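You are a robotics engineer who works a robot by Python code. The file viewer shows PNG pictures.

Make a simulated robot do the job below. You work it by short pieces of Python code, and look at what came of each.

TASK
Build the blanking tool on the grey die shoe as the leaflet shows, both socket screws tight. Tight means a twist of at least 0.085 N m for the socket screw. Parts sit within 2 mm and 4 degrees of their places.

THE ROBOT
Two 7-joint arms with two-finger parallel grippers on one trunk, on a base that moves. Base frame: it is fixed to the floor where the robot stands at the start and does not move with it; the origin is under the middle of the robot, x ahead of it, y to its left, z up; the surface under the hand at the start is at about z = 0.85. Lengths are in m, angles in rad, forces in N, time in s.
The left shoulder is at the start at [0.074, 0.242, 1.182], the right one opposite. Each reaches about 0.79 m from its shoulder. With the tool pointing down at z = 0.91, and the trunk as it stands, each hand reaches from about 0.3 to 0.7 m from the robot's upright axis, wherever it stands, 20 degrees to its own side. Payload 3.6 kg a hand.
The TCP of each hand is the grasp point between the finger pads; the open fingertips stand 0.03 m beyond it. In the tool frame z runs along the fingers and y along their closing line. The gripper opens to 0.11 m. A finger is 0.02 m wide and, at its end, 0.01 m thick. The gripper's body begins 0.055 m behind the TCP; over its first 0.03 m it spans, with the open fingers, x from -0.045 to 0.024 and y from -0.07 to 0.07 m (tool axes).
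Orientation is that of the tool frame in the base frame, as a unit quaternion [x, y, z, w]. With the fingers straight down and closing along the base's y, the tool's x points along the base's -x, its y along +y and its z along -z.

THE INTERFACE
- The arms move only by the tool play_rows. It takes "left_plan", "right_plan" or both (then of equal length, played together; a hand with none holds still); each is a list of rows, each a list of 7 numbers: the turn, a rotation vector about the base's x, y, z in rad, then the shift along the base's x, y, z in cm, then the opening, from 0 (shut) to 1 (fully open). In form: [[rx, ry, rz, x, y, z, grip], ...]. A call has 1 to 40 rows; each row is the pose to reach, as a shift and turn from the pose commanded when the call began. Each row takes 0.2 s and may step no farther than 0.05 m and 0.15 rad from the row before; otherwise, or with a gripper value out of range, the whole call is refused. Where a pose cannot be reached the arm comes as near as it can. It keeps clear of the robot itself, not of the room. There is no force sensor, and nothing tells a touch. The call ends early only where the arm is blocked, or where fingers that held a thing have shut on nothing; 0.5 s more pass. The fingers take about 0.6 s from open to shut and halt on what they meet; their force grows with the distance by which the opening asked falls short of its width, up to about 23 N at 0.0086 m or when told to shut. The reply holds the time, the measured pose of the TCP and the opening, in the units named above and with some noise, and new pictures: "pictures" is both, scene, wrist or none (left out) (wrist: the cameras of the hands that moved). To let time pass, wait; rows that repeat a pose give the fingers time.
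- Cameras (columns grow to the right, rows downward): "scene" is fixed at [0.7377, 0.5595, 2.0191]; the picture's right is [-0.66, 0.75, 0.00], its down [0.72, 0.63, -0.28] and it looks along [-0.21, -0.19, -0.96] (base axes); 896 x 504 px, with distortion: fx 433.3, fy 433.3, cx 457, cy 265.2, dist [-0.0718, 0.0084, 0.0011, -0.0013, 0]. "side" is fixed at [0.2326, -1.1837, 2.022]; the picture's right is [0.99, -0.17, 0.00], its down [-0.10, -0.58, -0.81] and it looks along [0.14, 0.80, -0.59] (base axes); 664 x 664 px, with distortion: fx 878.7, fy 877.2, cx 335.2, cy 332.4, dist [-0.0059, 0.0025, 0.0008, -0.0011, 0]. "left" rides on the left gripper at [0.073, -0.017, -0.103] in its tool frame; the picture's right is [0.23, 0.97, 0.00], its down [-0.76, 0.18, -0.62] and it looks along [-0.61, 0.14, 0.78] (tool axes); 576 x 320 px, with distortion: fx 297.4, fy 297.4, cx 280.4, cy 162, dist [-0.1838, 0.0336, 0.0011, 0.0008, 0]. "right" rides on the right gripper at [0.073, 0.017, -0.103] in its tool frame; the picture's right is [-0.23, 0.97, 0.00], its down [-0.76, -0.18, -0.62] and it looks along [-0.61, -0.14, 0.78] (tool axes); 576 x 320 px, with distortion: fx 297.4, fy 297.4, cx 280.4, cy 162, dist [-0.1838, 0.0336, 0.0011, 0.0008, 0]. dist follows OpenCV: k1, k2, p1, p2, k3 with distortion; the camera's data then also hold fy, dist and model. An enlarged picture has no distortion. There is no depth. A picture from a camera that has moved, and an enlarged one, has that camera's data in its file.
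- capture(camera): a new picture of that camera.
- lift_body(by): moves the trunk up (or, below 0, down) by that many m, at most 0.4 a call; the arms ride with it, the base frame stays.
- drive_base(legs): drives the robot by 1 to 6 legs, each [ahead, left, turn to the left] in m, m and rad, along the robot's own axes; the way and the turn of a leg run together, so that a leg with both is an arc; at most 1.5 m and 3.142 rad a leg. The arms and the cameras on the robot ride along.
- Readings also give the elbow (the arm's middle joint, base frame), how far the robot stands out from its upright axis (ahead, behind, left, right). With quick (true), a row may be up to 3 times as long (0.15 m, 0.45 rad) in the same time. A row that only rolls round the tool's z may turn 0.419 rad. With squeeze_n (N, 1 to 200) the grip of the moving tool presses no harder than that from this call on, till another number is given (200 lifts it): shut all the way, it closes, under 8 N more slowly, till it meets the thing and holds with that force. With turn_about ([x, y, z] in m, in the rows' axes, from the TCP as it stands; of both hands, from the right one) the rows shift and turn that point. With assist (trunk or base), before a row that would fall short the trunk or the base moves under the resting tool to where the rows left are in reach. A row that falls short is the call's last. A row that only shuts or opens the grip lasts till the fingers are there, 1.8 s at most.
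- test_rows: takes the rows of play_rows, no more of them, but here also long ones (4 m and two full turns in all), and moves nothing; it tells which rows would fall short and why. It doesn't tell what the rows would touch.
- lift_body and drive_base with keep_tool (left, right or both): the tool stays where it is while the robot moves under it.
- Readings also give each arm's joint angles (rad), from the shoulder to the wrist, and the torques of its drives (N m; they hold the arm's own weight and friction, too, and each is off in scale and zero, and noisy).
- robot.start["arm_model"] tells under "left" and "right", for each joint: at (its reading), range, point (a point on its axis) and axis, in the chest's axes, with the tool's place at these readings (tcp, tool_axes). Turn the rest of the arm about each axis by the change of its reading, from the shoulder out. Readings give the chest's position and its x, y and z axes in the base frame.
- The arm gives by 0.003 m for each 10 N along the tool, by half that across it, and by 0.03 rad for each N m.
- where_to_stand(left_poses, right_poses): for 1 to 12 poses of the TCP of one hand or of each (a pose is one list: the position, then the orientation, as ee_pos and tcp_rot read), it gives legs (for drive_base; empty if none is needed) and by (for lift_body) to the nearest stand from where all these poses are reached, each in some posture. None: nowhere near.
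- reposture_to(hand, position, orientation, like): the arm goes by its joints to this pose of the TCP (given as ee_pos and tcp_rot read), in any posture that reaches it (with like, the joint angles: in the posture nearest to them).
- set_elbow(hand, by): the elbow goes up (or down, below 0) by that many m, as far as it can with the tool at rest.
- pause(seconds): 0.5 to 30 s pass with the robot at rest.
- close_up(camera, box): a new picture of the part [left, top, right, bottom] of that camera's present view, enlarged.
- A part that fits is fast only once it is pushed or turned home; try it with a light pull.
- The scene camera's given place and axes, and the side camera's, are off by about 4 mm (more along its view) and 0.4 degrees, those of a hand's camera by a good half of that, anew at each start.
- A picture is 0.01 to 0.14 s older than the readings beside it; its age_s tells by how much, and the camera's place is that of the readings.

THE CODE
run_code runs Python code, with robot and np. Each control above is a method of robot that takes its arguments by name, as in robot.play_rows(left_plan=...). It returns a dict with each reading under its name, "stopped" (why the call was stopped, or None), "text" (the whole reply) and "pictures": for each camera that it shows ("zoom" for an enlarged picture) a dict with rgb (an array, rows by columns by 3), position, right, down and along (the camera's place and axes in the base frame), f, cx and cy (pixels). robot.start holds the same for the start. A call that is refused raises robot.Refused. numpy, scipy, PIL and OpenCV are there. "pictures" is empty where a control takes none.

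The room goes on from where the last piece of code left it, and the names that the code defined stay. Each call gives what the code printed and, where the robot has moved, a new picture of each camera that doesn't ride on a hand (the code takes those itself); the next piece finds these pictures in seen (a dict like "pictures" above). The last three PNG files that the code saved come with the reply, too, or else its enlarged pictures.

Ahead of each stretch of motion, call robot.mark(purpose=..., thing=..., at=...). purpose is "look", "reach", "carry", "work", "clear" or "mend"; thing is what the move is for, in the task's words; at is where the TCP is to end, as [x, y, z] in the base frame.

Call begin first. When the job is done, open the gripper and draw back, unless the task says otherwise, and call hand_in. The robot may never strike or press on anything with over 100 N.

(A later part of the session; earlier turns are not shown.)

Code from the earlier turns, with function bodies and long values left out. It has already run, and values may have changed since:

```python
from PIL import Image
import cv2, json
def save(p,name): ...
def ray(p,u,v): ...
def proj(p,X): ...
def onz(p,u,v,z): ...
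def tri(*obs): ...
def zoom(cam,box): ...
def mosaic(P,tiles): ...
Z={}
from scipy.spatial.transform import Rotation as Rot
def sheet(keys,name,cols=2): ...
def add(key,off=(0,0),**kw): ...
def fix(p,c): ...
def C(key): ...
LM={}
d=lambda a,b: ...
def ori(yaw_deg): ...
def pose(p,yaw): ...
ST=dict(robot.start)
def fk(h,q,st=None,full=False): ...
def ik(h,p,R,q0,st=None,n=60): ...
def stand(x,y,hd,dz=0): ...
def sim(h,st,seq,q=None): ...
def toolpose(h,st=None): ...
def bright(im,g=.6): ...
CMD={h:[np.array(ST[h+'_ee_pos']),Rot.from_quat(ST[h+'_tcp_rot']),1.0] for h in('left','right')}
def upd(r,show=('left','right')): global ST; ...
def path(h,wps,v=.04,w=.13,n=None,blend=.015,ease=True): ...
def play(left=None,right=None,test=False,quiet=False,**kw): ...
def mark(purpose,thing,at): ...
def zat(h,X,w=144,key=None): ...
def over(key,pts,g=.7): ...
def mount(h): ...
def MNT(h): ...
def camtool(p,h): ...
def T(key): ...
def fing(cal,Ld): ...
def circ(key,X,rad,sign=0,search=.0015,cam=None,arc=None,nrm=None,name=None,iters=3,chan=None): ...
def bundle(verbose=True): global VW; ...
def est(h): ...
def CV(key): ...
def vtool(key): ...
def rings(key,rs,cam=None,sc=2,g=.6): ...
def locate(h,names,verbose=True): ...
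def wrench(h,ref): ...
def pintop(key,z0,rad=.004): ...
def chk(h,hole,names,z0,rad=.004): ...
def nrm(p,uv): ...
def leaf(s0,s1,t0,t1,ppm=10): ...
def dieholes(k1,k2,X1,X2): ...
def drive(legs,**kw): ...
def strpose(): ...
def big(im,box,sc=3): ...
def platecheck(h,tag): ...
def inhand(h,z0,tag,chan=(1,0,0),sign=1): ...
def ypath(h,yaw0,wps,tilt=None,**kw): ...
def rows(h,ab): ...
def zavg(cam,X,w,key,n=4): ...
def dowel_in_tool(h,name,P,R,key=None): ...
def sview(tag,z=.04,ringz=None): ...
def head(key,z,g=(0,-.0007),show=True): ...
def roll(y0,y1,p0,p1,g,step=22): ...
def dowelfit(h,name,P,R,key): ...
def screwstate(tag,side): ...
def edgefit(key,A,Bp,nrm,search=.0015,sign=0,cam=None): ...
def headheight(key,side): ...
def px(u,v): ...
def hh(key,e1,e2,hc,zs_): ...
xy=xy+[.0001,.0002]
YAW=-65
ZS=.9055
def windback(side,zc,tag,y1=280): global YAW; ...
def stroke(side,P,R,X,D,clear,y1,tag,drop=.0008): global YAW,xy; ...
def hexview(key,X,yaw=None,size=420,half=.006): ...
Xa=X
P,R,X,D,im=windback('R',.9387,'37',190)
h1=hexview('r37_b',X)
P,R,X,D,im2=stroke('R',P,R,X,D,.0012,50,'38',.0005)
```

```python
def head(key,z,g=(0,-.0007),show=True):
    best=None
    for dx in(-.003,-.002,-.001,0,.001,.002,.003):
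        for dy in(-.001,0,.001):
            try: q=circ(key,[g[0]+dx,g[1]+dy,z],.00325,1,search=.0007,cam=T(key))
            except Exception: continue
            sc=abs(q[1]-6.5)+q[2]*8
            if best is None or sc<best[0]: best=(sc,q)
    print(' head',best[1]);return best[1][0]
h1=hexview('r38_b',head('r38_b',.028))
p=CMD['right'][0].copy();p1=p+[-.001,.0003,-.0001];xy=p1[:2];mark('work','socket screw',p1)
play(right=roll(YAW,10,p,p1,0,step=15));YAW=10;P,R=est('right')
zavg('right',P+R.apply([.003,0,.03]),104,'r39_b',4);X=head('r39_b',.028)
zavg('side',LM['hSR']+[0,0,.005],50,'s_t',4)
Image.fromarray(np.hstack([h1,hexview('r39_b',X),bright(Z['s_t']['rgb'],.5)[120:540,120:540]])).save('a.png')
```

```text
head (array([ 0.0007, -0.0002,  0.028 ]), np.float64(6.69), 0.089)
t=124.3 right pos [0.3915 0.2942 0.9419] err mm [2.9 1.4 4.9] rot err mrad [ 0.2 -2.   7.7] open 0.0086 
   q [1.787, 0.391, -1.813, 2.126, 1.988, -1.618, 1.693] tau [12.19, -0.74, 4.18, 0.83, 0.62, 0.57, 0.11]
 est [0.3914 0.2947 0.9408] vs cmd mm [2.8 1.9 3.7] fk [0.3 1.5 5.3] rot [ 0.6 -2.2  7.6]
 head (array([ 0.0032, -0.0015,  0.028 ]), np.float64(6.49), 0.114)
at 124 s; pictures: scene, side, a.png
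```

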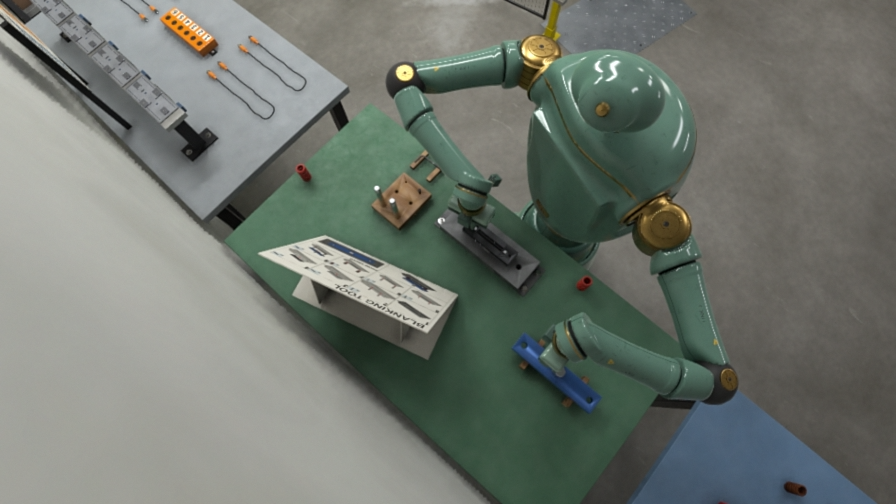

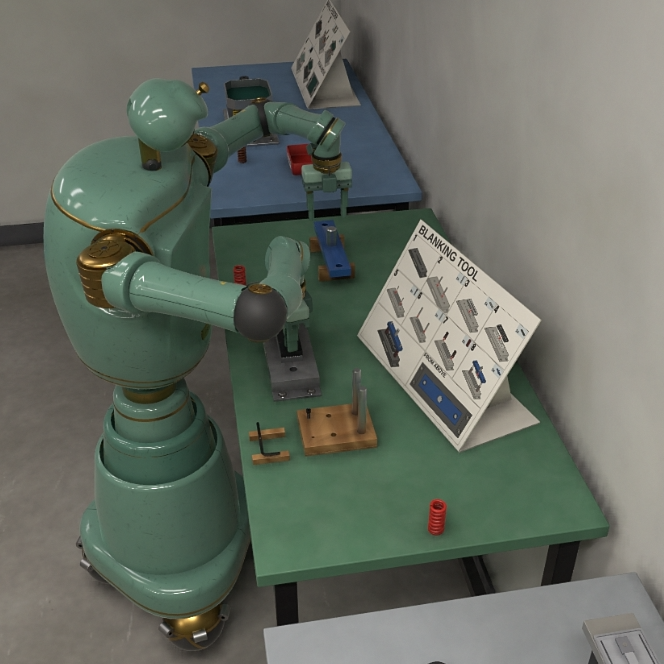

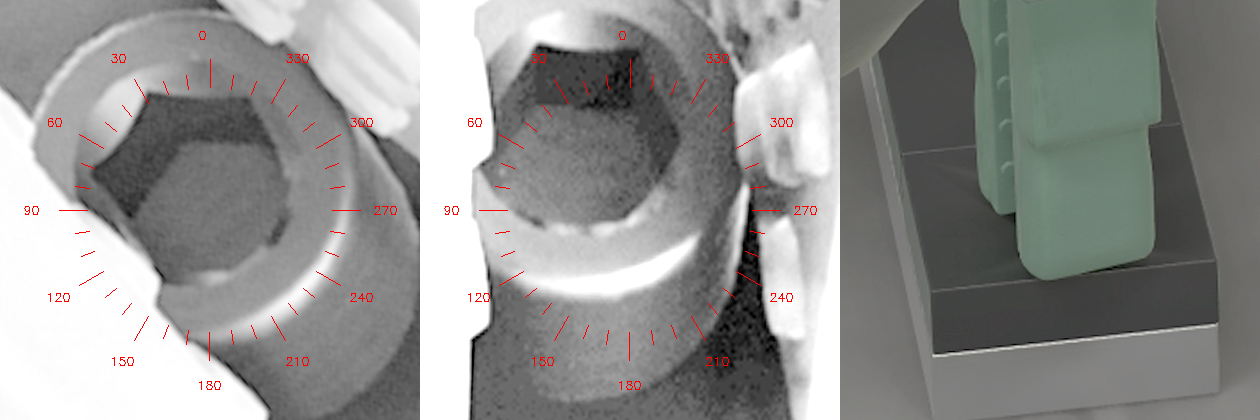

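```python
xyR=xy.copy();mark('clear','socket screw',np.r_[xy,.94])
play(right=[(np.r_[xy,.9395],ori(YAW),.18)],quiet=True)
tr=np.r_[LM['scrL'][:2]+[-.0002,-.0008],.928];mark('reach','second socket screw',tr)
play(right=path('right',[(np.r_[xy,.965],None,.2),(tr+[0,0,.037],ori(0),.2),(tr,None,.2)],v=.03,blend=.01));YAW=0;P,R=est('right')
zavg('right',LM['scrL'],96,'r40_a');X=head('r40_a',P[2]-LM['scrL'][2])
Image.fromarray(rings('r40_a',[(X,.00325),([0,-.0007,X[2]],.005)],T('r40_a'))).save('a.png')
zavg('side',LM['hSR']+[0,0,.005],50,'s_R',6);zavg('scene',LM['hSR']+[0,0,.005],60,'c_R',6)
sheet([bright(Z['s_R']['rgb'],.5)[80:586],bright(Z['c_R']['rgb'],.5)[:,116:780]],'b.png')
```

```text
t=127.5 right pos [0.4009 0.1118 0.9329] err mm [0.  1.1 4.9] rot err mrad [-4.  0. -2.] open 0.0227 
   q [1.749, 0.901, -1.806, 2.061, 1.977, -1.648, 1.321] tau [14.02, 0.55, 7.21, 0.57, 0.03, 0.03, 0.05]
 est [0.4007 0.112  0.9316] vs cmd mm [-0.1  1.4  3.6] fk [-1.6  1.5  4.3] rot [-3.6  0.7 -1.8]
 head (array([ 0.0008, -0.0004,  0.0404]), np.float64(6.65), 0.08)
b.png cell 664 506
at 127 s; pictures: scene, side, a.png, b.png
```

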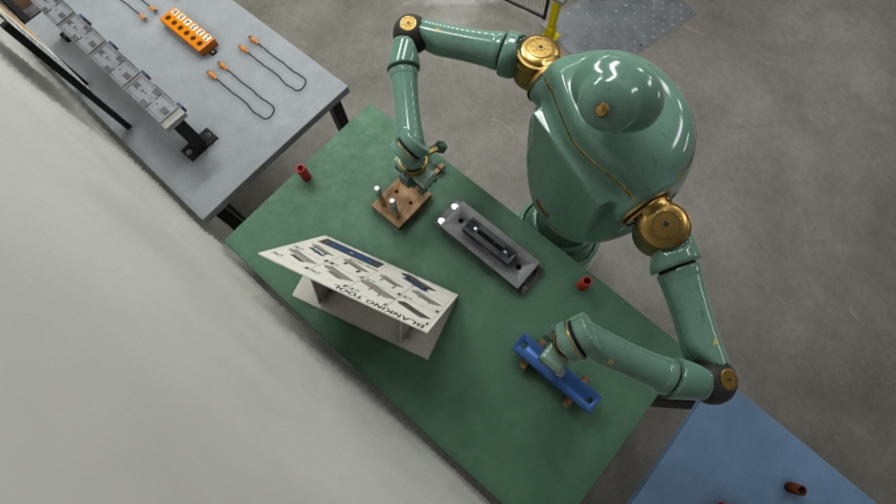

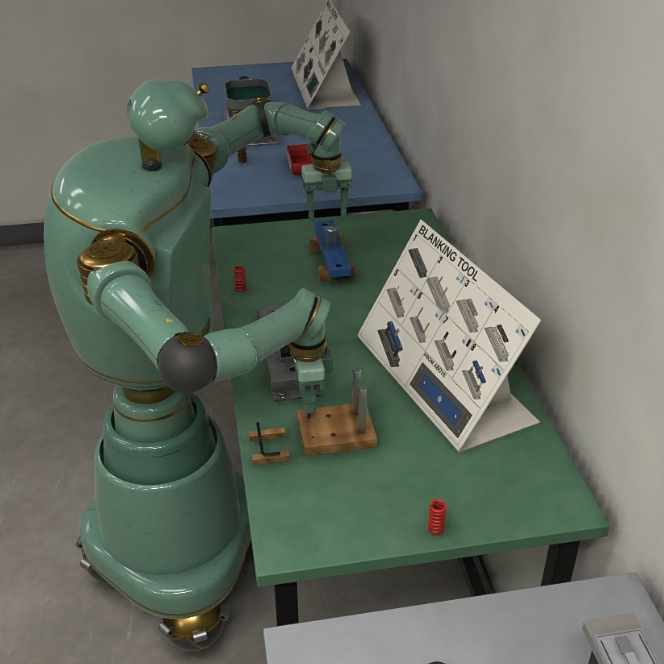

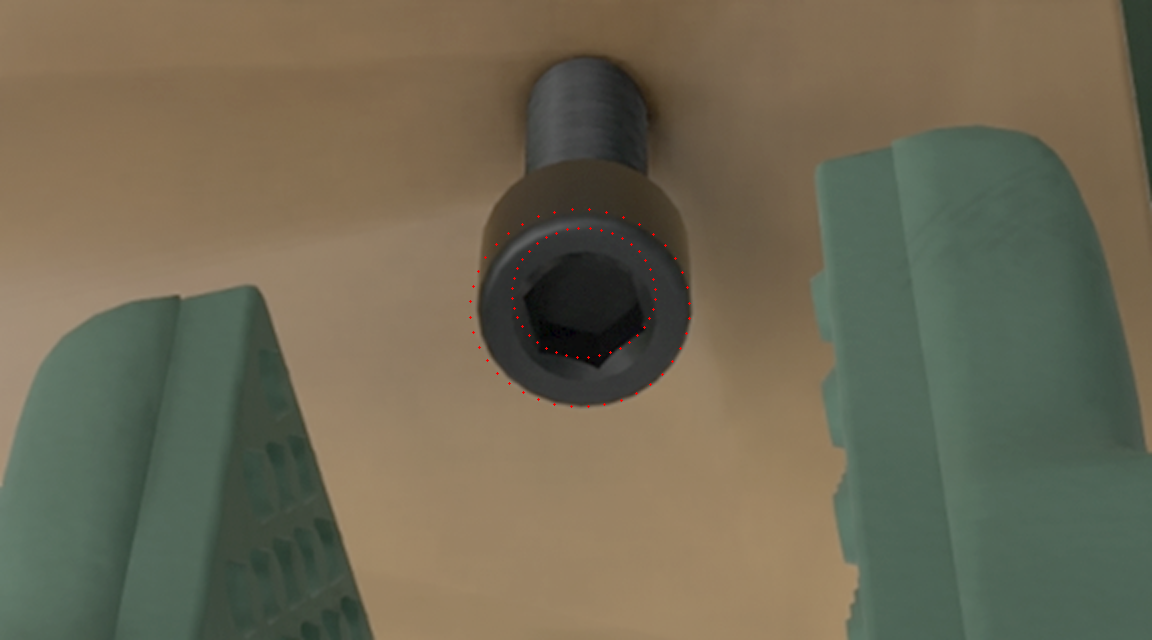

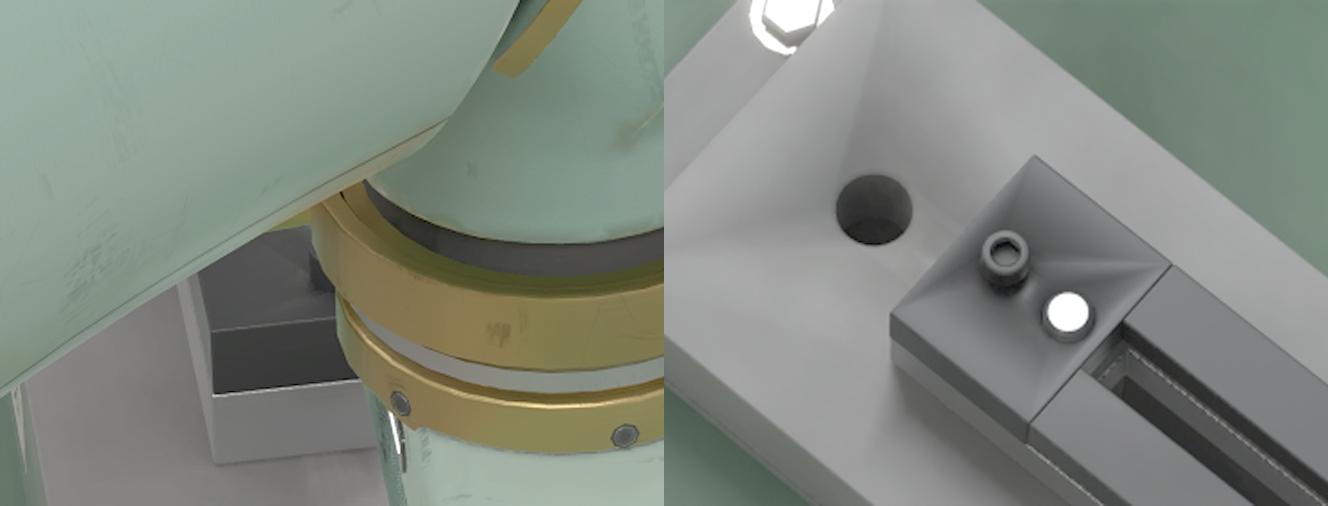

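```python
def headw(key,z,g=(0,-.0007)):
    q=circ(key,[g[0],g[1],z+.0005],.005,1,search=.002,cam=T(key),arc=(110,280),chan=(1,0,0),iters=4);print(' head',q);return q[0]
tgt=np.r_[CMD['right'][0][:2]+[0,.0004],.9147];mark('reach','second socket screw',tgt)
play(right=path('right',[(tgt,None,.16)],n=3));P,R=est('right')
zavg('right',LM['scrL'],96,'r41_a',2);X=headw('r41_a',P[2]-LM['scrL'][2])
tgt=tgt+np.r_[R.apply(X-[0,-.0007,0])[:2],0];assert np.linalg.norm(X[:2])<.003
play(right=[(tgt,ori(0),.13),(tgt,ori(0),0)]);P,R=est('right');zh=P[2]-LM['scrL'][2];print(zh)
assert ST['right_opening']>.007 and zh<.0275
p0=tgt.copy();tgt=np.r_[LM['SL'][:2]+[-.0015,-.002],.975]
mark('carry','second socket screw',tgt)
pr=[(p0+[0,0,dz],ori(0),0) for dz in(.003,.012,.026)]
sv=list(CMD['right']);CMD['right']=list(pr[-1])
pr+=ypath('right',0,[(np.r_[p0[:2],.992],40,0),(tgt+[0,0,.017],240,0),(tgt,280,0)],w=.147);CMD['right']=sv
print(len(pr));play(right=pr);YAW=280;P,R=est('right')
zavg('right',P+R.apply([0,0,.047]),104,'r42_b')
Image.fromarray(rings('r42_b',[([0,-.0007,zh],.0045),([0,-.0007,zh+.0405],.003)],T('r42_b'),3,.5)[:,460:1260]).save('a.png')
zavg('side',LM['hSL']+[0,0,.02],70,'s_t',2);Image.fromarray(over('s_t',['hSL'],.5)).save('b.png')
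```

```text
t=128.5 right pos [0.402  0.1126 0.9178] err mm [1.1 1.5 3.1] rot err mrad [-2.  2.  0.] open 0.0179 
   q [1.712, 0.894, -1.81, 2.044, 1.934, -1.621, 1.307] tau [13.83, 0.68, 7.05, 0.76, 0.06, 0.02, 0.04]
 est [0.4022 0.1123 0.9177] vs cmd mm [1.3 1.3 3. ] fk [-0.4  0.8  2.9] rot [-1.5  2.2  0.2]
 head (array([ 0.0001, -0.0003,  0.027 ]), np.float64(9.77), 0.015)
t=129.3 right pos [0.401  0.1125 0.9166] err mm [0.3 1.1 1.9] rot err mrad [-4.  2.  0.] open 0.0085 
   q [1.71, 0.892, -1.812, 2.046, 1.932, -1.621, 1.311] tau [13.51, -0.34, 6.83, 0.74, 0.14, 0.05, 0.0]
 est [0.4014 0.1116 0.9165] vs cmd mm [0.7 0.2 1.8] fk [-1.1  1.4  1.7] rot [-3.2  1.8 -1.3]
0.025335651090644506
38
t=137.3 right pos [0.3885 0.4324 0.9766] err mm [0.4 2.1 1.6] rot err mrad [-1.8  4.1 -0.4] open 0.0085 
   q [1.36, -0.063, -1.347, 1.901, 2.246, -2.456, -2.402] tau [12.81, -2.09, 7.0, 1.84, 0.04, 0.03, 0.04]
 est [0.3889 0.4319 0.9774] vs cmd mm [0.8 1.6 2.4] fk [-0.   2.6  1.6] rot [-0.3  4.4 -0.3]
at 137 s; pictures: scene, side, a.png, b.png
```

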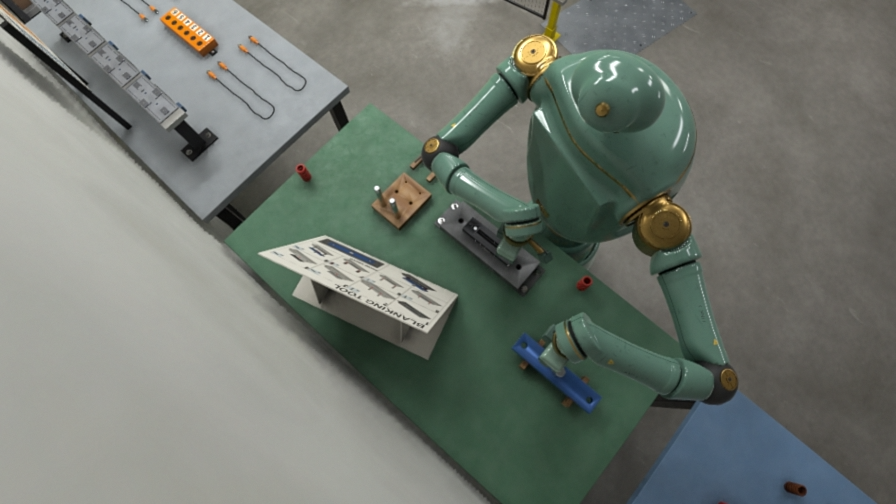

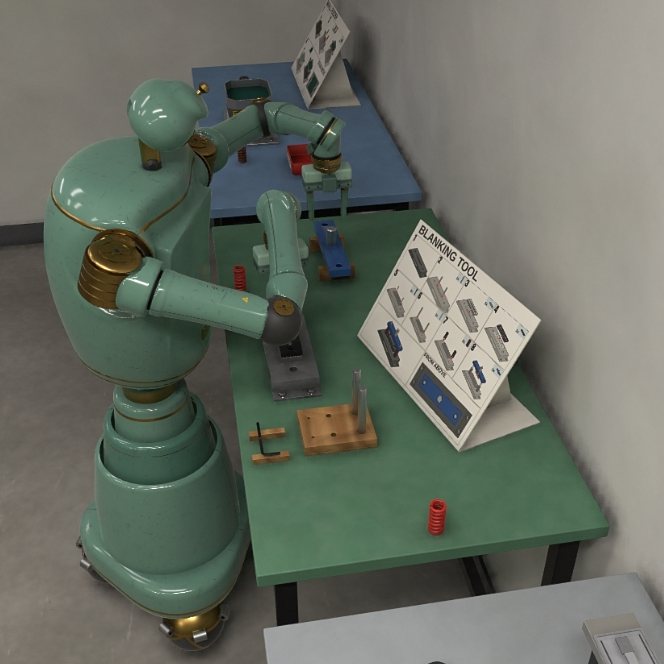

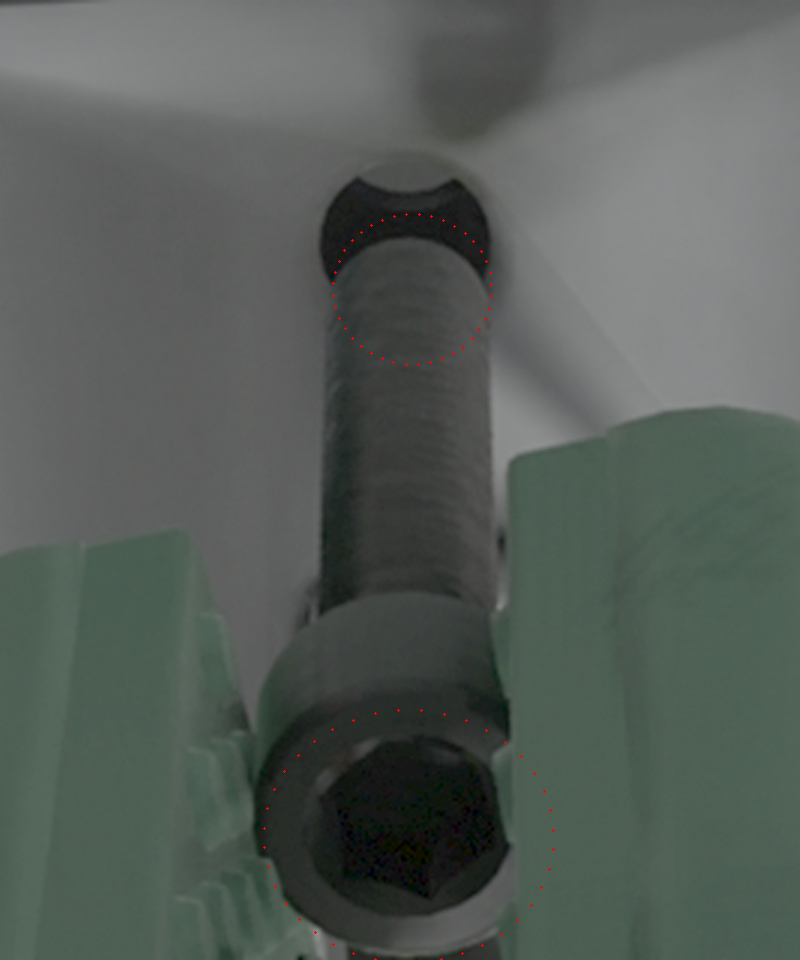

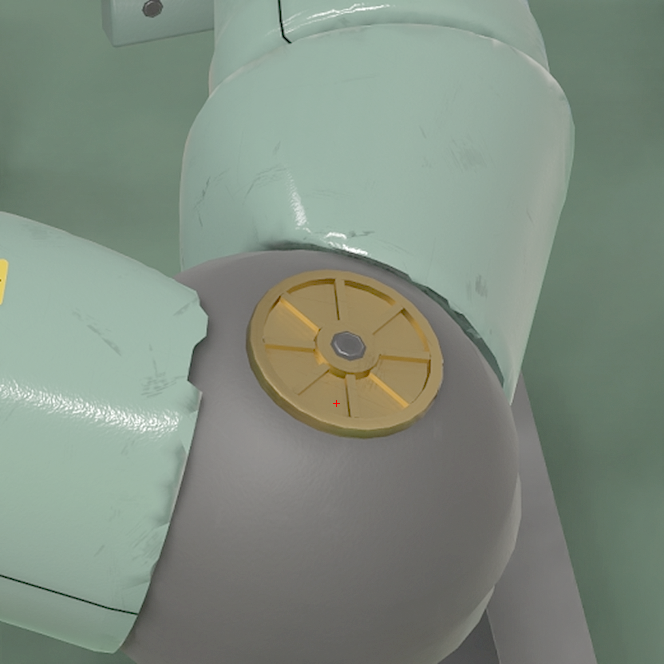

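```python
TIP=onz(T('r42_b'),*px(411,313),zh+.038);Hh=onz(T('r42_b'),*px(406,242),P[2]-ZS);HEAD=onz(T('r42_b'),*px(410,824),zh);print(TIP,Hh,HEAD)
dl=R.apply(Hh-TIP);tgt=np.r_[(CMD['right'][0]+dl)[:2],.9695];mark('carry','second socket screw',tgt)
play(right=path('right',[(tgt,None,0)],n=2));P,R=est('right');ref=ST
zavg('right',P+R.apply([0,0,.055]),104,'r43_b')
Image.fromarray(rings('r43_b',[(np.r_[TIP[:2],P[2]-ZS],.0033)],T('r43_b'),3,.5)[:,460:1260]).save('a.png')
```

```text
[ 0.0002 -0.0007  0.0633] [-0.0006 -0.0011  0.0719] [ 0.0005 -0.0005  0.0253]
t=138.0 right pos [0.3886 0.4309 0.9697] err mm [0.8 1.5 0.2] rot err mrad [-1.8  4.1 -3.2] open 0.0085 
   q [1.339, -0.056, -1.351, 1.904, 2.225, -2.457, -2.409] tau [13.16, -2.23, 6.74, 2.0, 0.05, 0.1, 0.02]
 est [0.3888 0.4305 0.9692] vs cmd mm [ 1.   1.1 -0.3] fk [0.1 1.9 0.4] rot [ 0.1  3.8 -3.2]
at 138 s; pictures: scene, side, a.png
```

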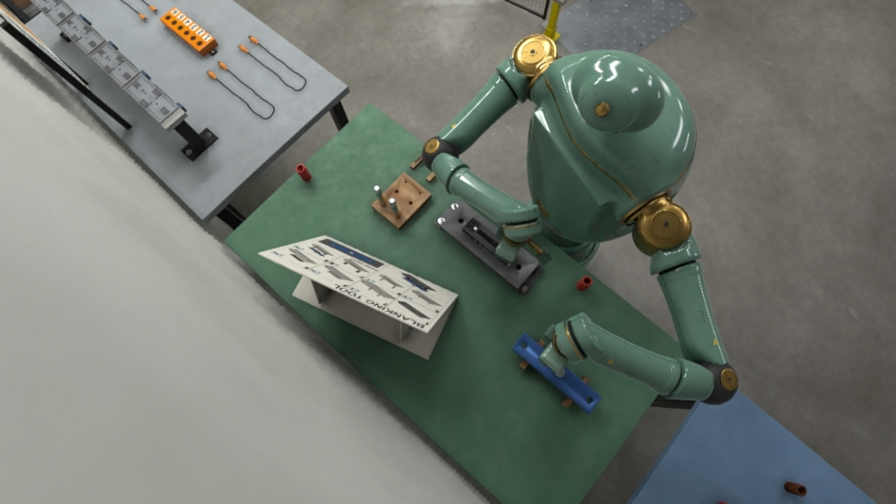

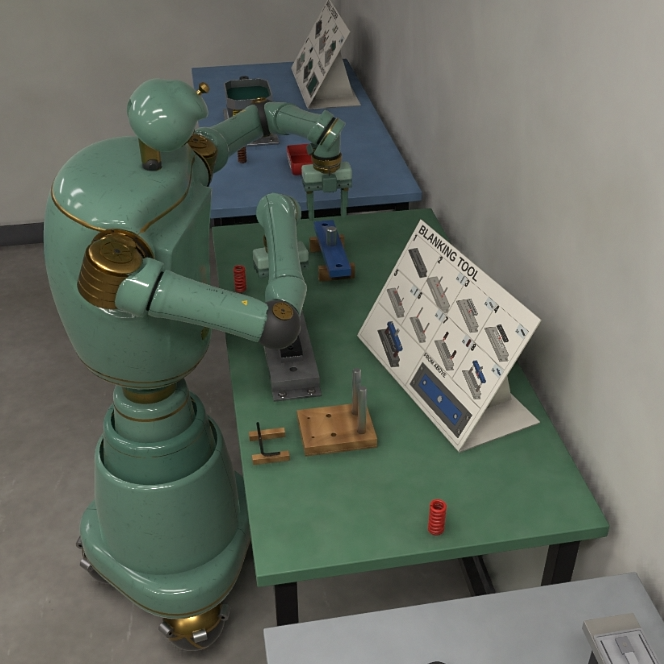

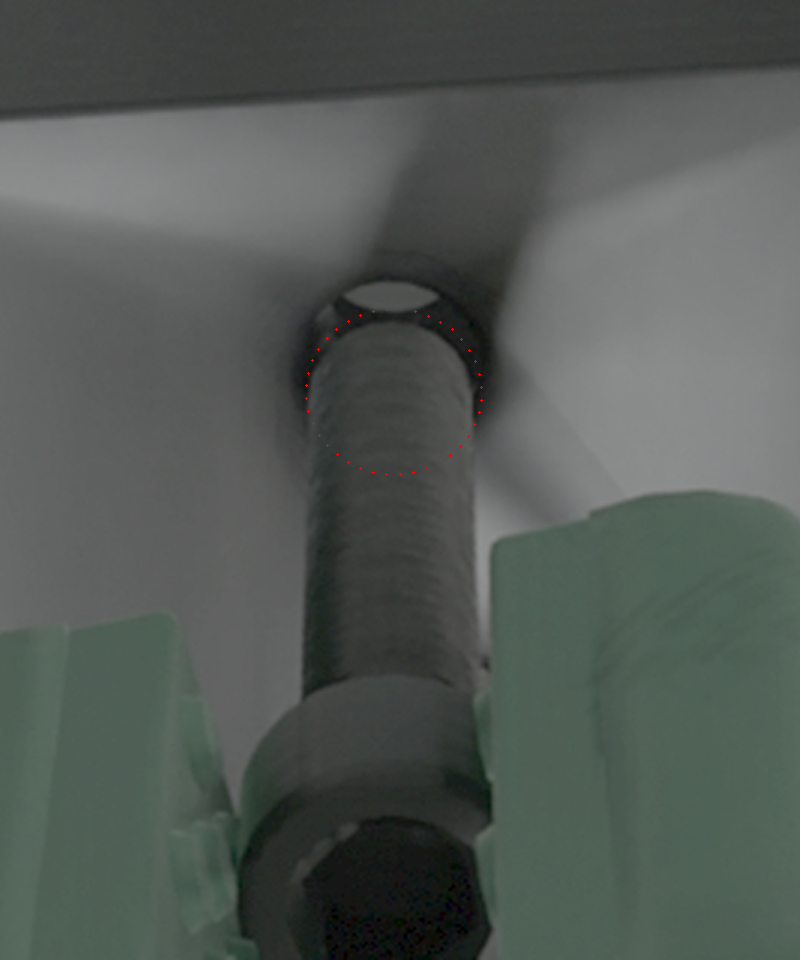

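```python
p0=CMD['right'][0]+R.apply([.0009,0,0]);Rn=CMD['right'][1];xy=p0[:2].copy()
mark('carry','second socket screw',np.r_[xy,.938])
play(right=[(np.r_[xy,zz],Rn,0) for zz in(.9695,.9675,.964,.960)]);P,R=est('right');F=wrench('right',ref);a=sview('44')
if P[2]<.9635 and F[2]>-4:
    play(right=path('right',[(np.r_[xy,.9378],None,0)],n=5));P,R=est('right');F=wrench('right',ref);a=np.hstack([a,sview('45')])
Image.fromarray(a).save('a.png')
```

```text
t=139.1 right pos [0.3884 0.4306 0.9594] err mm [ 0.8  0.3 -0.6] rot err mrad [ 2.8  0.2 -3.2] open 0.0085 
   q [1.309, -0.052, -1.36, 1.906, 2.192, -2.456, -2.417] tau [12.27, -2.33, 6.81, 2.09, 0.33, 0.19, -0.02]
 est [0.3884 0.4304 0.9597] vs cmd mm [ 0.7  0.  -0.3] fk [-1.  1. -0.] rot [ 2.   1.  -2.4]
 force exerted ~ [-1.3 -0.2 -0.6]
t=140.3 right pos [0.3895 0.4325 0.9417] err mm [1.9 2.2 3.9] rot err mrad [ 0.2 -2.8 -3.2] open 0.0085 
   q [1.251, -0.051, -1.372, 1.895, 2.124, -2.457, -2.443] tau [9.51, -2.82, 4.44, 2.09, 0.84, 0.72, -0.01]
 est [0.3896 0.4322 0.9417] vs cmd mm [1.9 1.9 3.9] fk [-0.6  2.4  4.1] rot [ 0.6 -2.5 -3.3]
 force exerted ~ [-4.   2.5 -8.3]
at 140 s; pictures: scene, side, a.png
```

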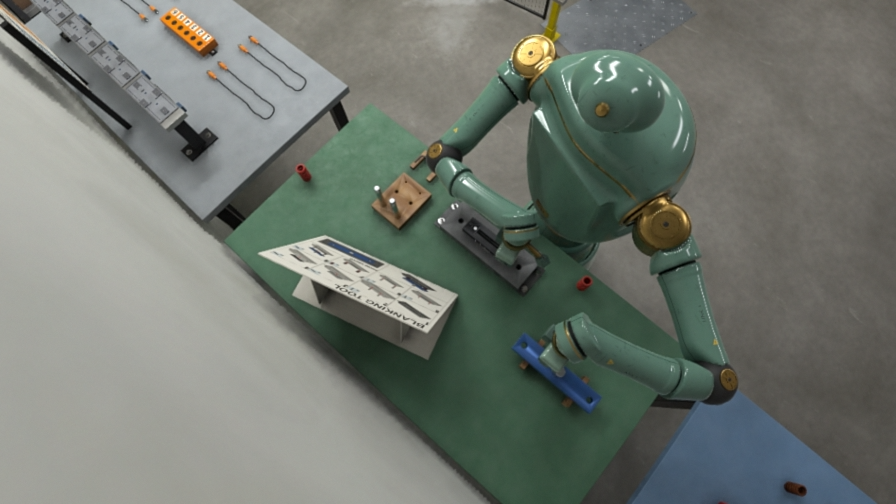

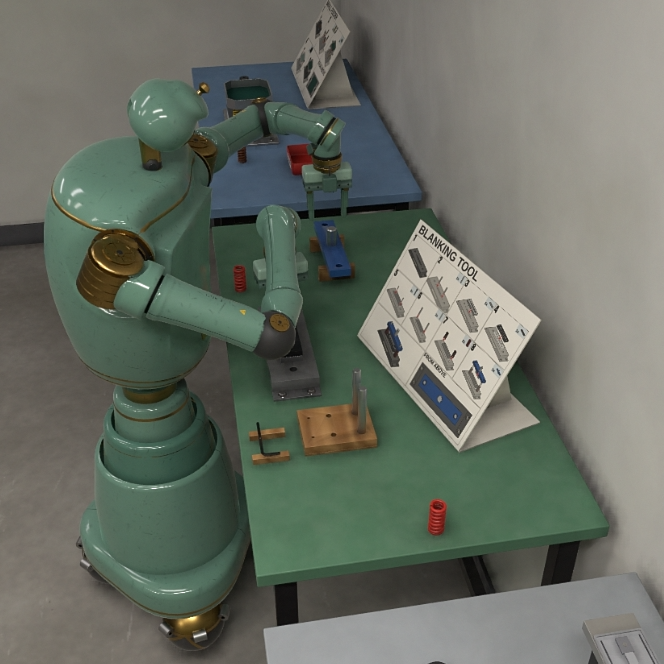

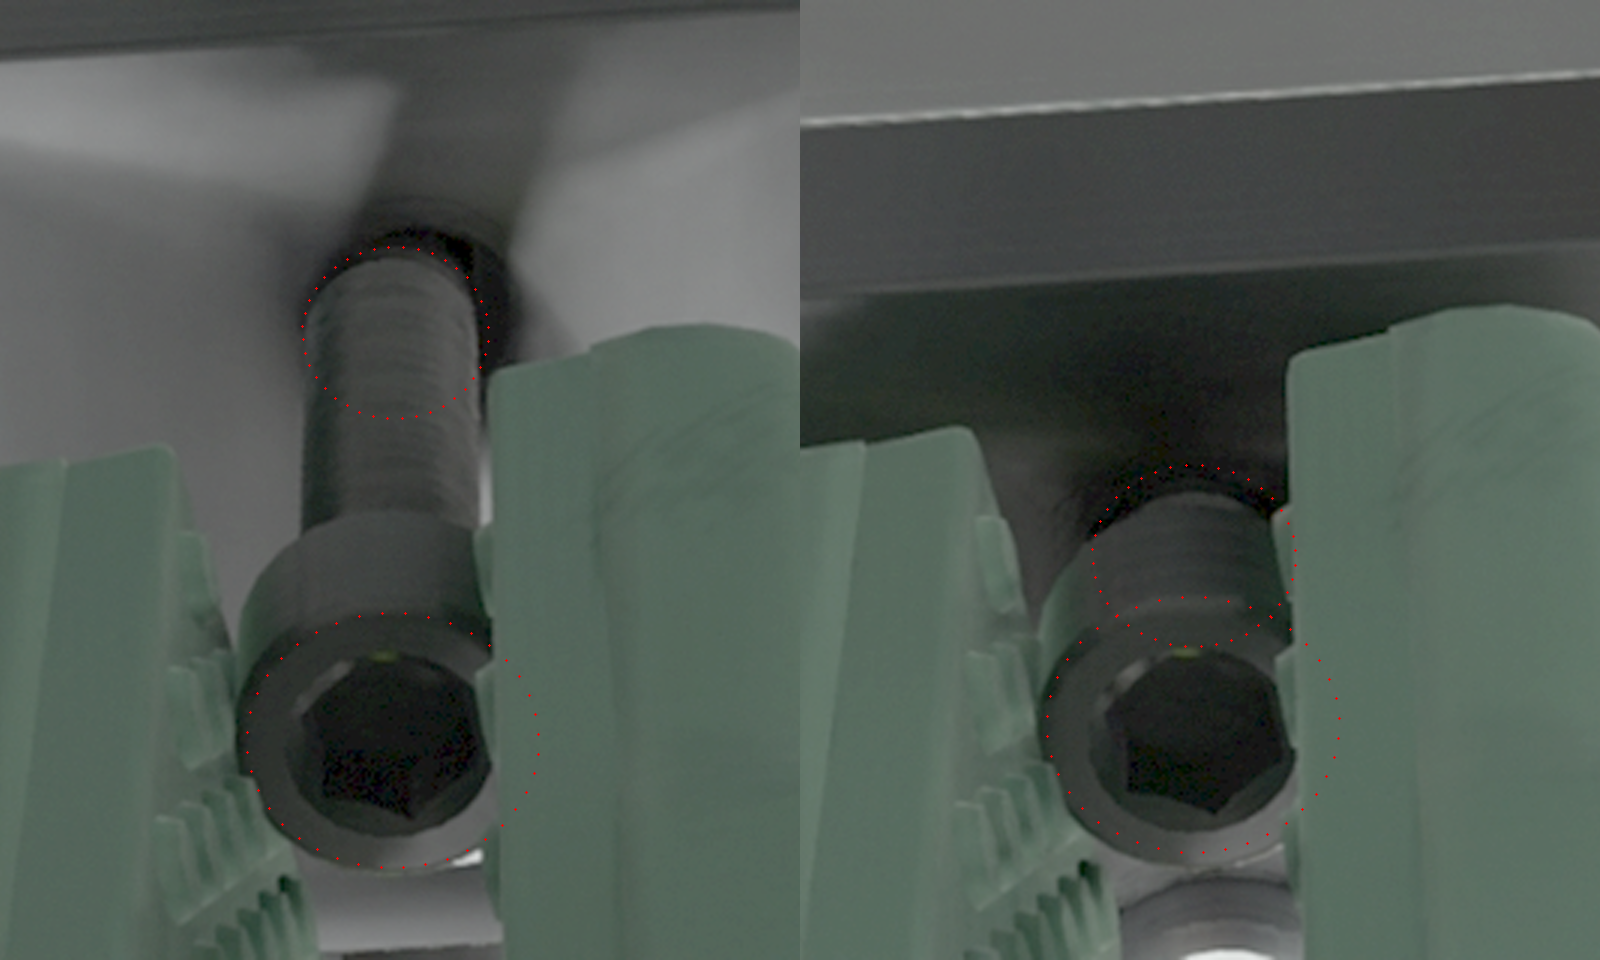

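```python
xy=xy+[.0008,.0006];p=np.r_[xy,.9392];mark('work','second socket screw',p)
play(right=roll(280,95,p,p-[0,0,.0004],0,step=17));YAW=95
P,R,X,D,im=screwstate('46','L');Image.fromarray(im).save('a.png')
```

```text
t=143.1 right pos [0.3881 0.4334 0.9411] err mm [-0.3  2.5  2.3] rot err mrad [ 3.1 -5.5  7.5] open 0.0086 
   q [1.71, -0.042, -1.721, 1.897, 2.032, -1.714, 0.461] tau [12.72, 0.76, 5.42, 0.49, 0.13, -0.35, 0.0]
 est [0.3879 0.4333 0.9413] vs cmd mm [-0.5  2.3  2.5] fk [-2.8  3.4  2. ] rot [ 3.6 -4.7  6.5]
 dowel (array([0.0166, 0.0008, 0.0328]), np.float64(8.14), 0.052)
 head (array([-0.0004, -0.001 ,  0.0278]), np.float64(6.8), 0.075)
 axis in tool [-0.0003 -0.0008  0.0328] head in tool [-0.0003 -0.0009  0.0275] head above dowel mm 5.27 tips above dowel 2.8
at 143 s; pictures: scene, side, a.png
```

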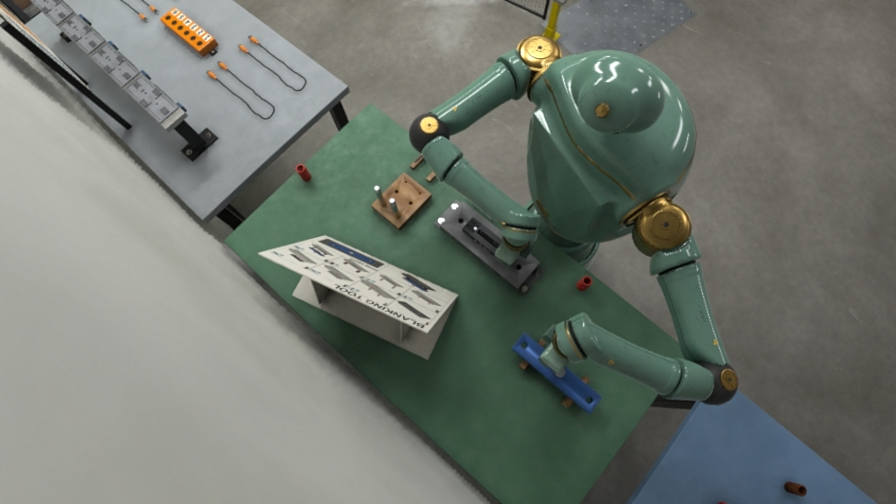

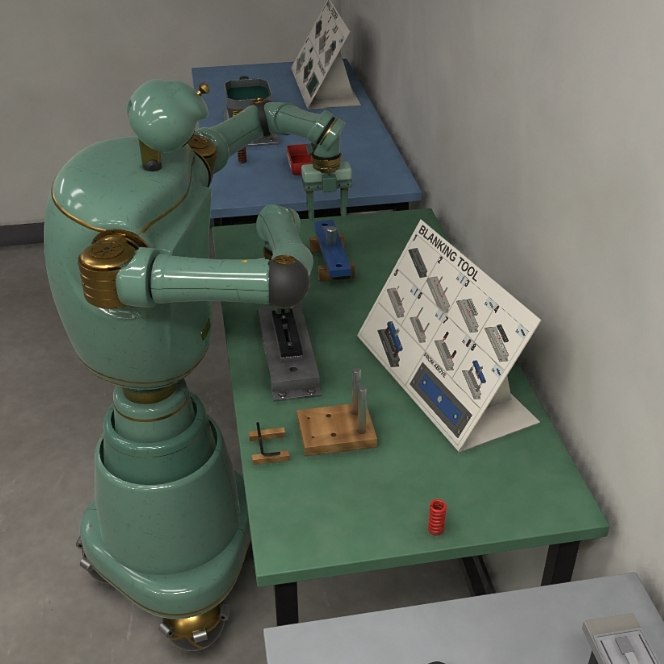

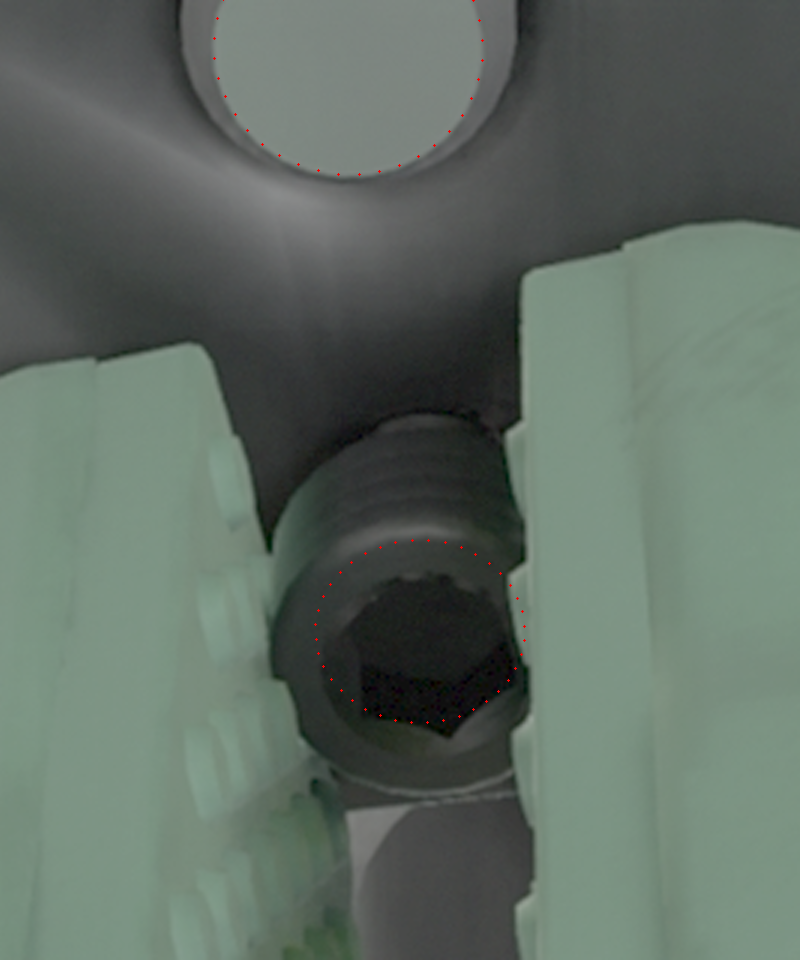

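```python
p=CMD['right'][0].copy()
play(right=roll(95,-65,p,p-[0,0,.0005],0,step=17));YAW=-65;P,R=est('right')
zavg('side',LM['hSL']+[0,0,.005],50,'s_t',4);b=rings('s_t',[(LM['hSL']+[0,0,.0095],.0047)],sc=2,g=.45)[184:1144,264:1064]
P,R,X,D,im=windback('L',.9400,'47');Image.fromarray(np.hstack([b,im])).save('a.png')
```

```text
t=145.6 right pos [0.389  0.4317 0.9404] err mm [0.6 0.8 2.1] rot err mrad [-2.8 -0.6 -1.6] open 0.0086 
   q [2.136, -0.183, -2.04, 1.888, 2.159, -1.121, 2.979] tau [11.84, 2.45, 6.29, -1.54, 0.31, 0.56, 0.01]
 est [0.389  0.4318 0.9409] vs cmd mm [0.5 0.8 2.6] fk [0.4 2.2 2.4] rot [-2.  -0.5 -3.3]
 est [0.3901 0.4325 0.9409] vs cmd mm [1.7 1.6 0.9] fk [1.9 2.4 1.1] rot [-1.6  6.7  4.2]
 dowel (array([-0.0175, -0.0047,  0.0325]), np.float64(8.05), 0.016)
 head (array([-0.0019, -0.0019,  0.0275]), np.float64(6.44), 0.05)
 axis in tool [-0.0007 -0.0016  0.0324] head in tool [-0.0007 -0.0016  0.0255] head above dowel mm 6.99 tips above dowel 2.5
at 150 s; pictures: scene, side, a.png
```

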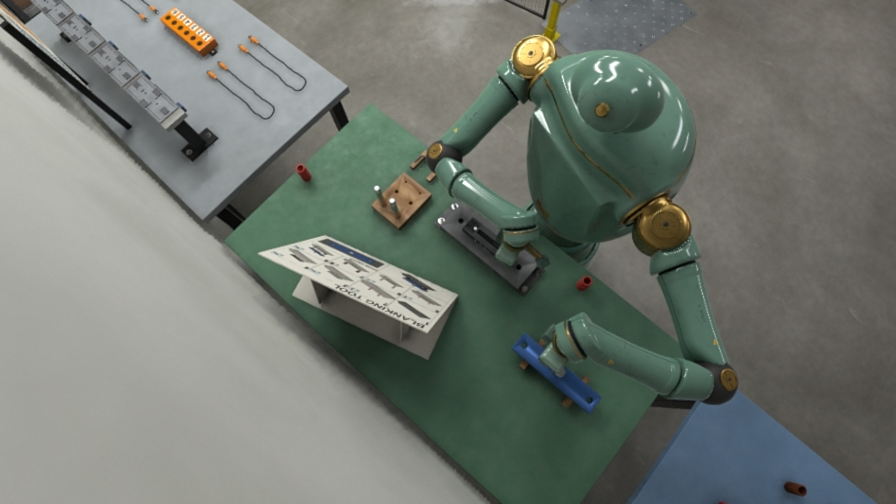

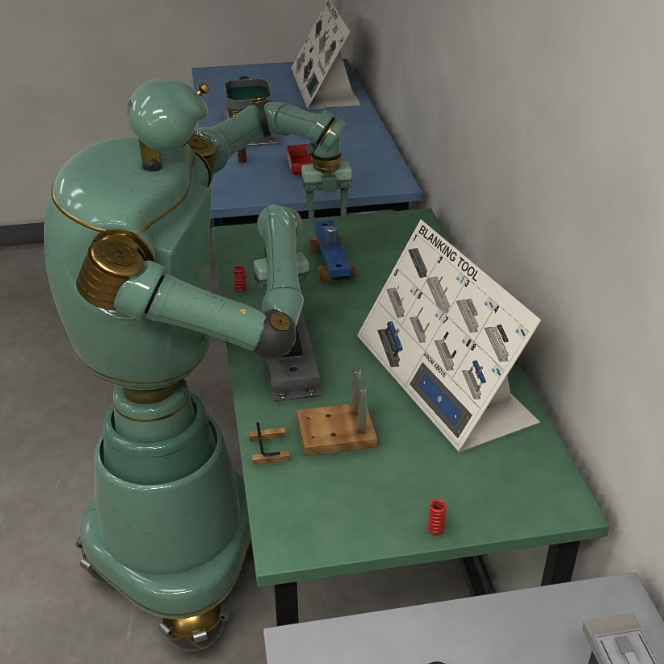

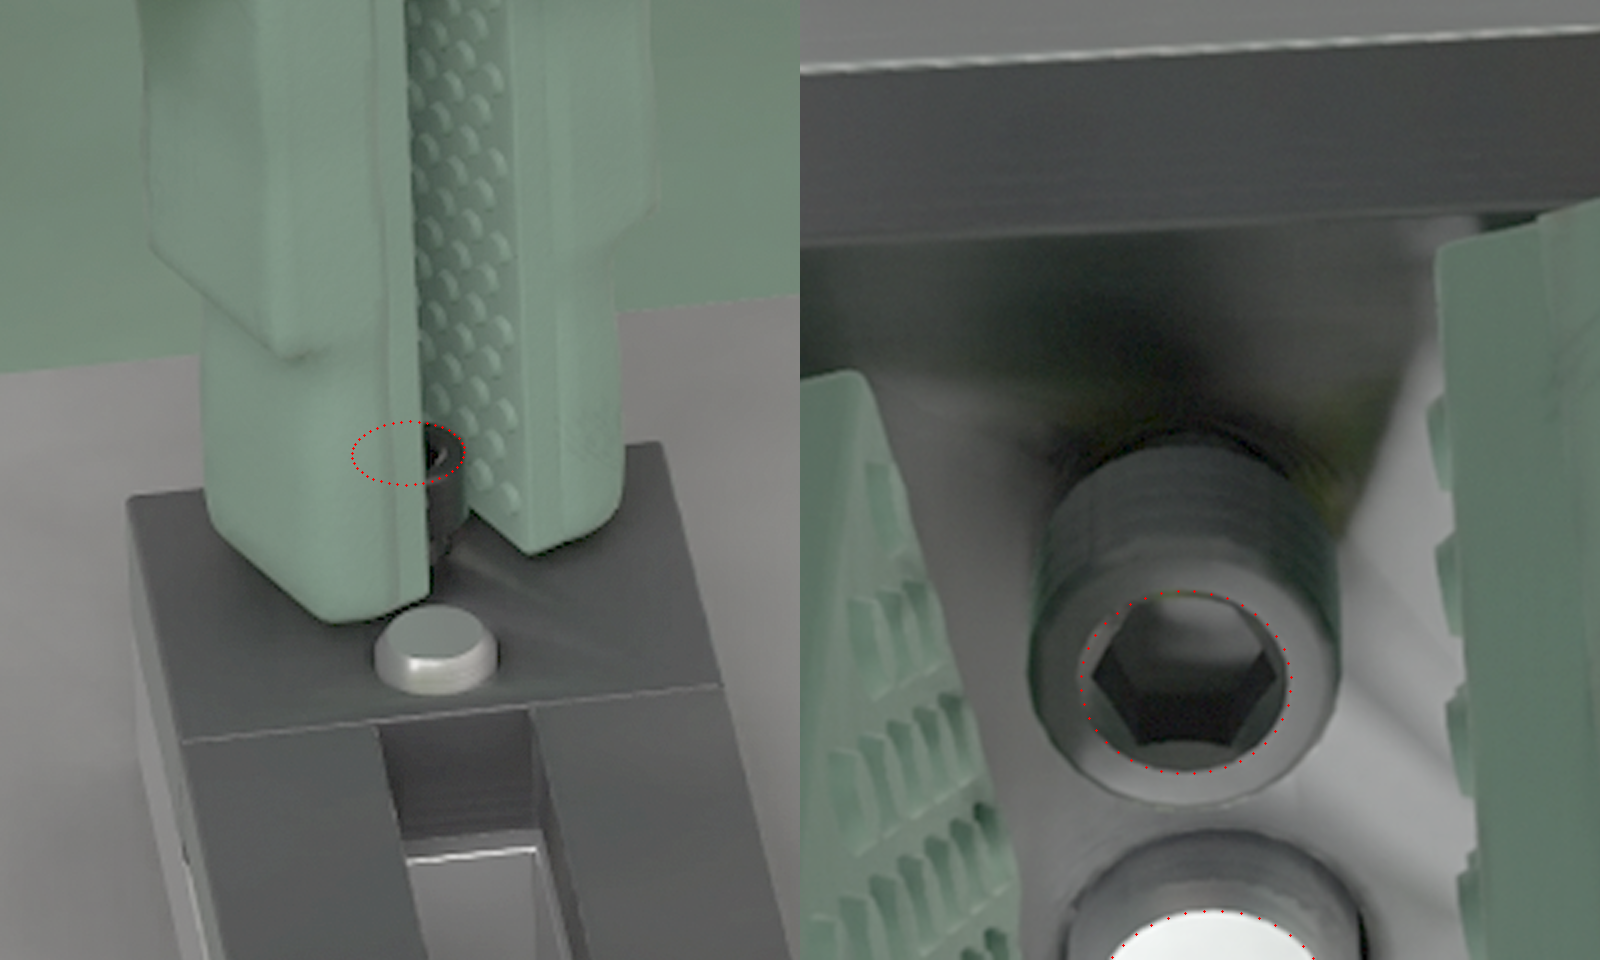

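```python
P,R,X,D,im2=stroke('L',P,R,X,D,.0023,-65,'48',.0003)
P,R,X,D,im=windback('L',.9398,'49');ims=[im];hgt=(D[2]-X[2])*1000
if 5.5<hgt<6.5 and np.linalg.norm(X[:2]-[0,-.0007])<.002:
    P,R,X,D,im2=stroke('L',P,R,X,D,.0021,-65,'50',.0004)
    P,R,X,D,im=windback('L',.9394,'51');ims.append(im)
Image.fromarray(np.hstack(ims)).save('a.png')
```

```text
est [0.3897 0.4327 0.9407] vs cmd mm [1.9 2.4 0.8] fk [0.7 3.3 1.3] rot [6.2 3.6 4.4]
t=156.3 right pos [0.39   0.4307 0.9416] err mm [2.2 0.4 3. ] rot err mrad [-3.4  2.2  0.1] open 0.0089 
   q [2.166, -0.194, -2.061, 1.89, 2.178, -1.077, 2.944] tau [12.46, 3.97, 4.65, -1.57, 0.11, -0.16, -0.04]
 est [0.3897 0.4306 0.9414] vs cmd mm [1.9 0.3 2.8] fk [1.2 2.7 2.4] rot [-2.3  2.4 -0.2]
 dowel (array([-0.0151, -0.0082,  0.0329]), np.float64(7.77), 0.083)
 head (array([-0.0006, -0.0009,  0.0279]), np.float64(6.34), 0.065)
 axis in tool [ 0.0003 -0.001   0.0329] head in tool [ 0.0002 -0.0007  0.0266] head above dowel mm 6.36 tips above dowel 2.9
 est [0.3887 0.4324 0.942 ] vs cmd mm [0.9 2.2 2.2] fk [-0.1  0.2  2.6] rot [1.3 7.1 4.3]
 dowel (array([-0.017 , -0.0036,  0.0335]), np.float64(8.06), 0.018)
 head (array([-0.001 , -0.0005,  0.0285]), np.float64(6.51), 0.026)
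 axis in tool [-0.0003 -0.0005  0.0336] head in tool [-0.0003 -0.0003  0.0274] head above dowel mm 6.19 tips above dowel 3.5
 est [0.389  0.4321 0.9418] vs cmd mm [1.1 2.  3.2] fk [0.1 0.1 3.6] rot [1.7 5.  2.6]
t=166.4 right pos [0.39   0.4311 0.9406] err mm [2.1 1.  3.3] rot err mrad [-2.1 -3.4 -1.6] open 0.0085 
   q [2.147, -0.182, -2.046, 1.895, 2.155, -1.108, 2.972] tau [10.59, 1.92, 5.58, -0.71, 0.43, 0.87, 0.05]
 est [0.3902 0.4304 0.9405] vs cmd mm [2.2 0.2 3.2] fk [-0.3 -0.1  4.7] rot [-1.8 -3.6 -1.7]
 dowel (array([-0.0131, -0.0085,  0.032 ]), np.float64(8.15), 0.069)
 head (array([ 0.0018, -0.0007,  0.027 ]), np.float64(6.5), 0.025)
 axis in tool [ 0.0023 -0.0013  0.032 ] head in tool [ 0.0021 -0.0006  0.0265] head above dowel mm 5.54 tips above dowel 2.0
 est [0.3887 0.4308 0.9405] vs cmd mm [0.8 0.6 1.1] fk [0.9 0.6 1.3] rot [1.4 2.3 3. ]
 dowel (array([-0.0163, -0.0038,  0.032 ]), np.float64(8.04), 0.011)
 head (array([ 0.0003, -0.0006,  0.027 ]), np.float64(6.38), 0.056)
 axis in tool [ 0.0004 -0.0008  0.032 ] head in tool [ 0.0004 -0.0006  0.0268] head above dowel mm 5.16 tips above dowel 2.0
at 171 s; pictures: scene, side, a.png
```

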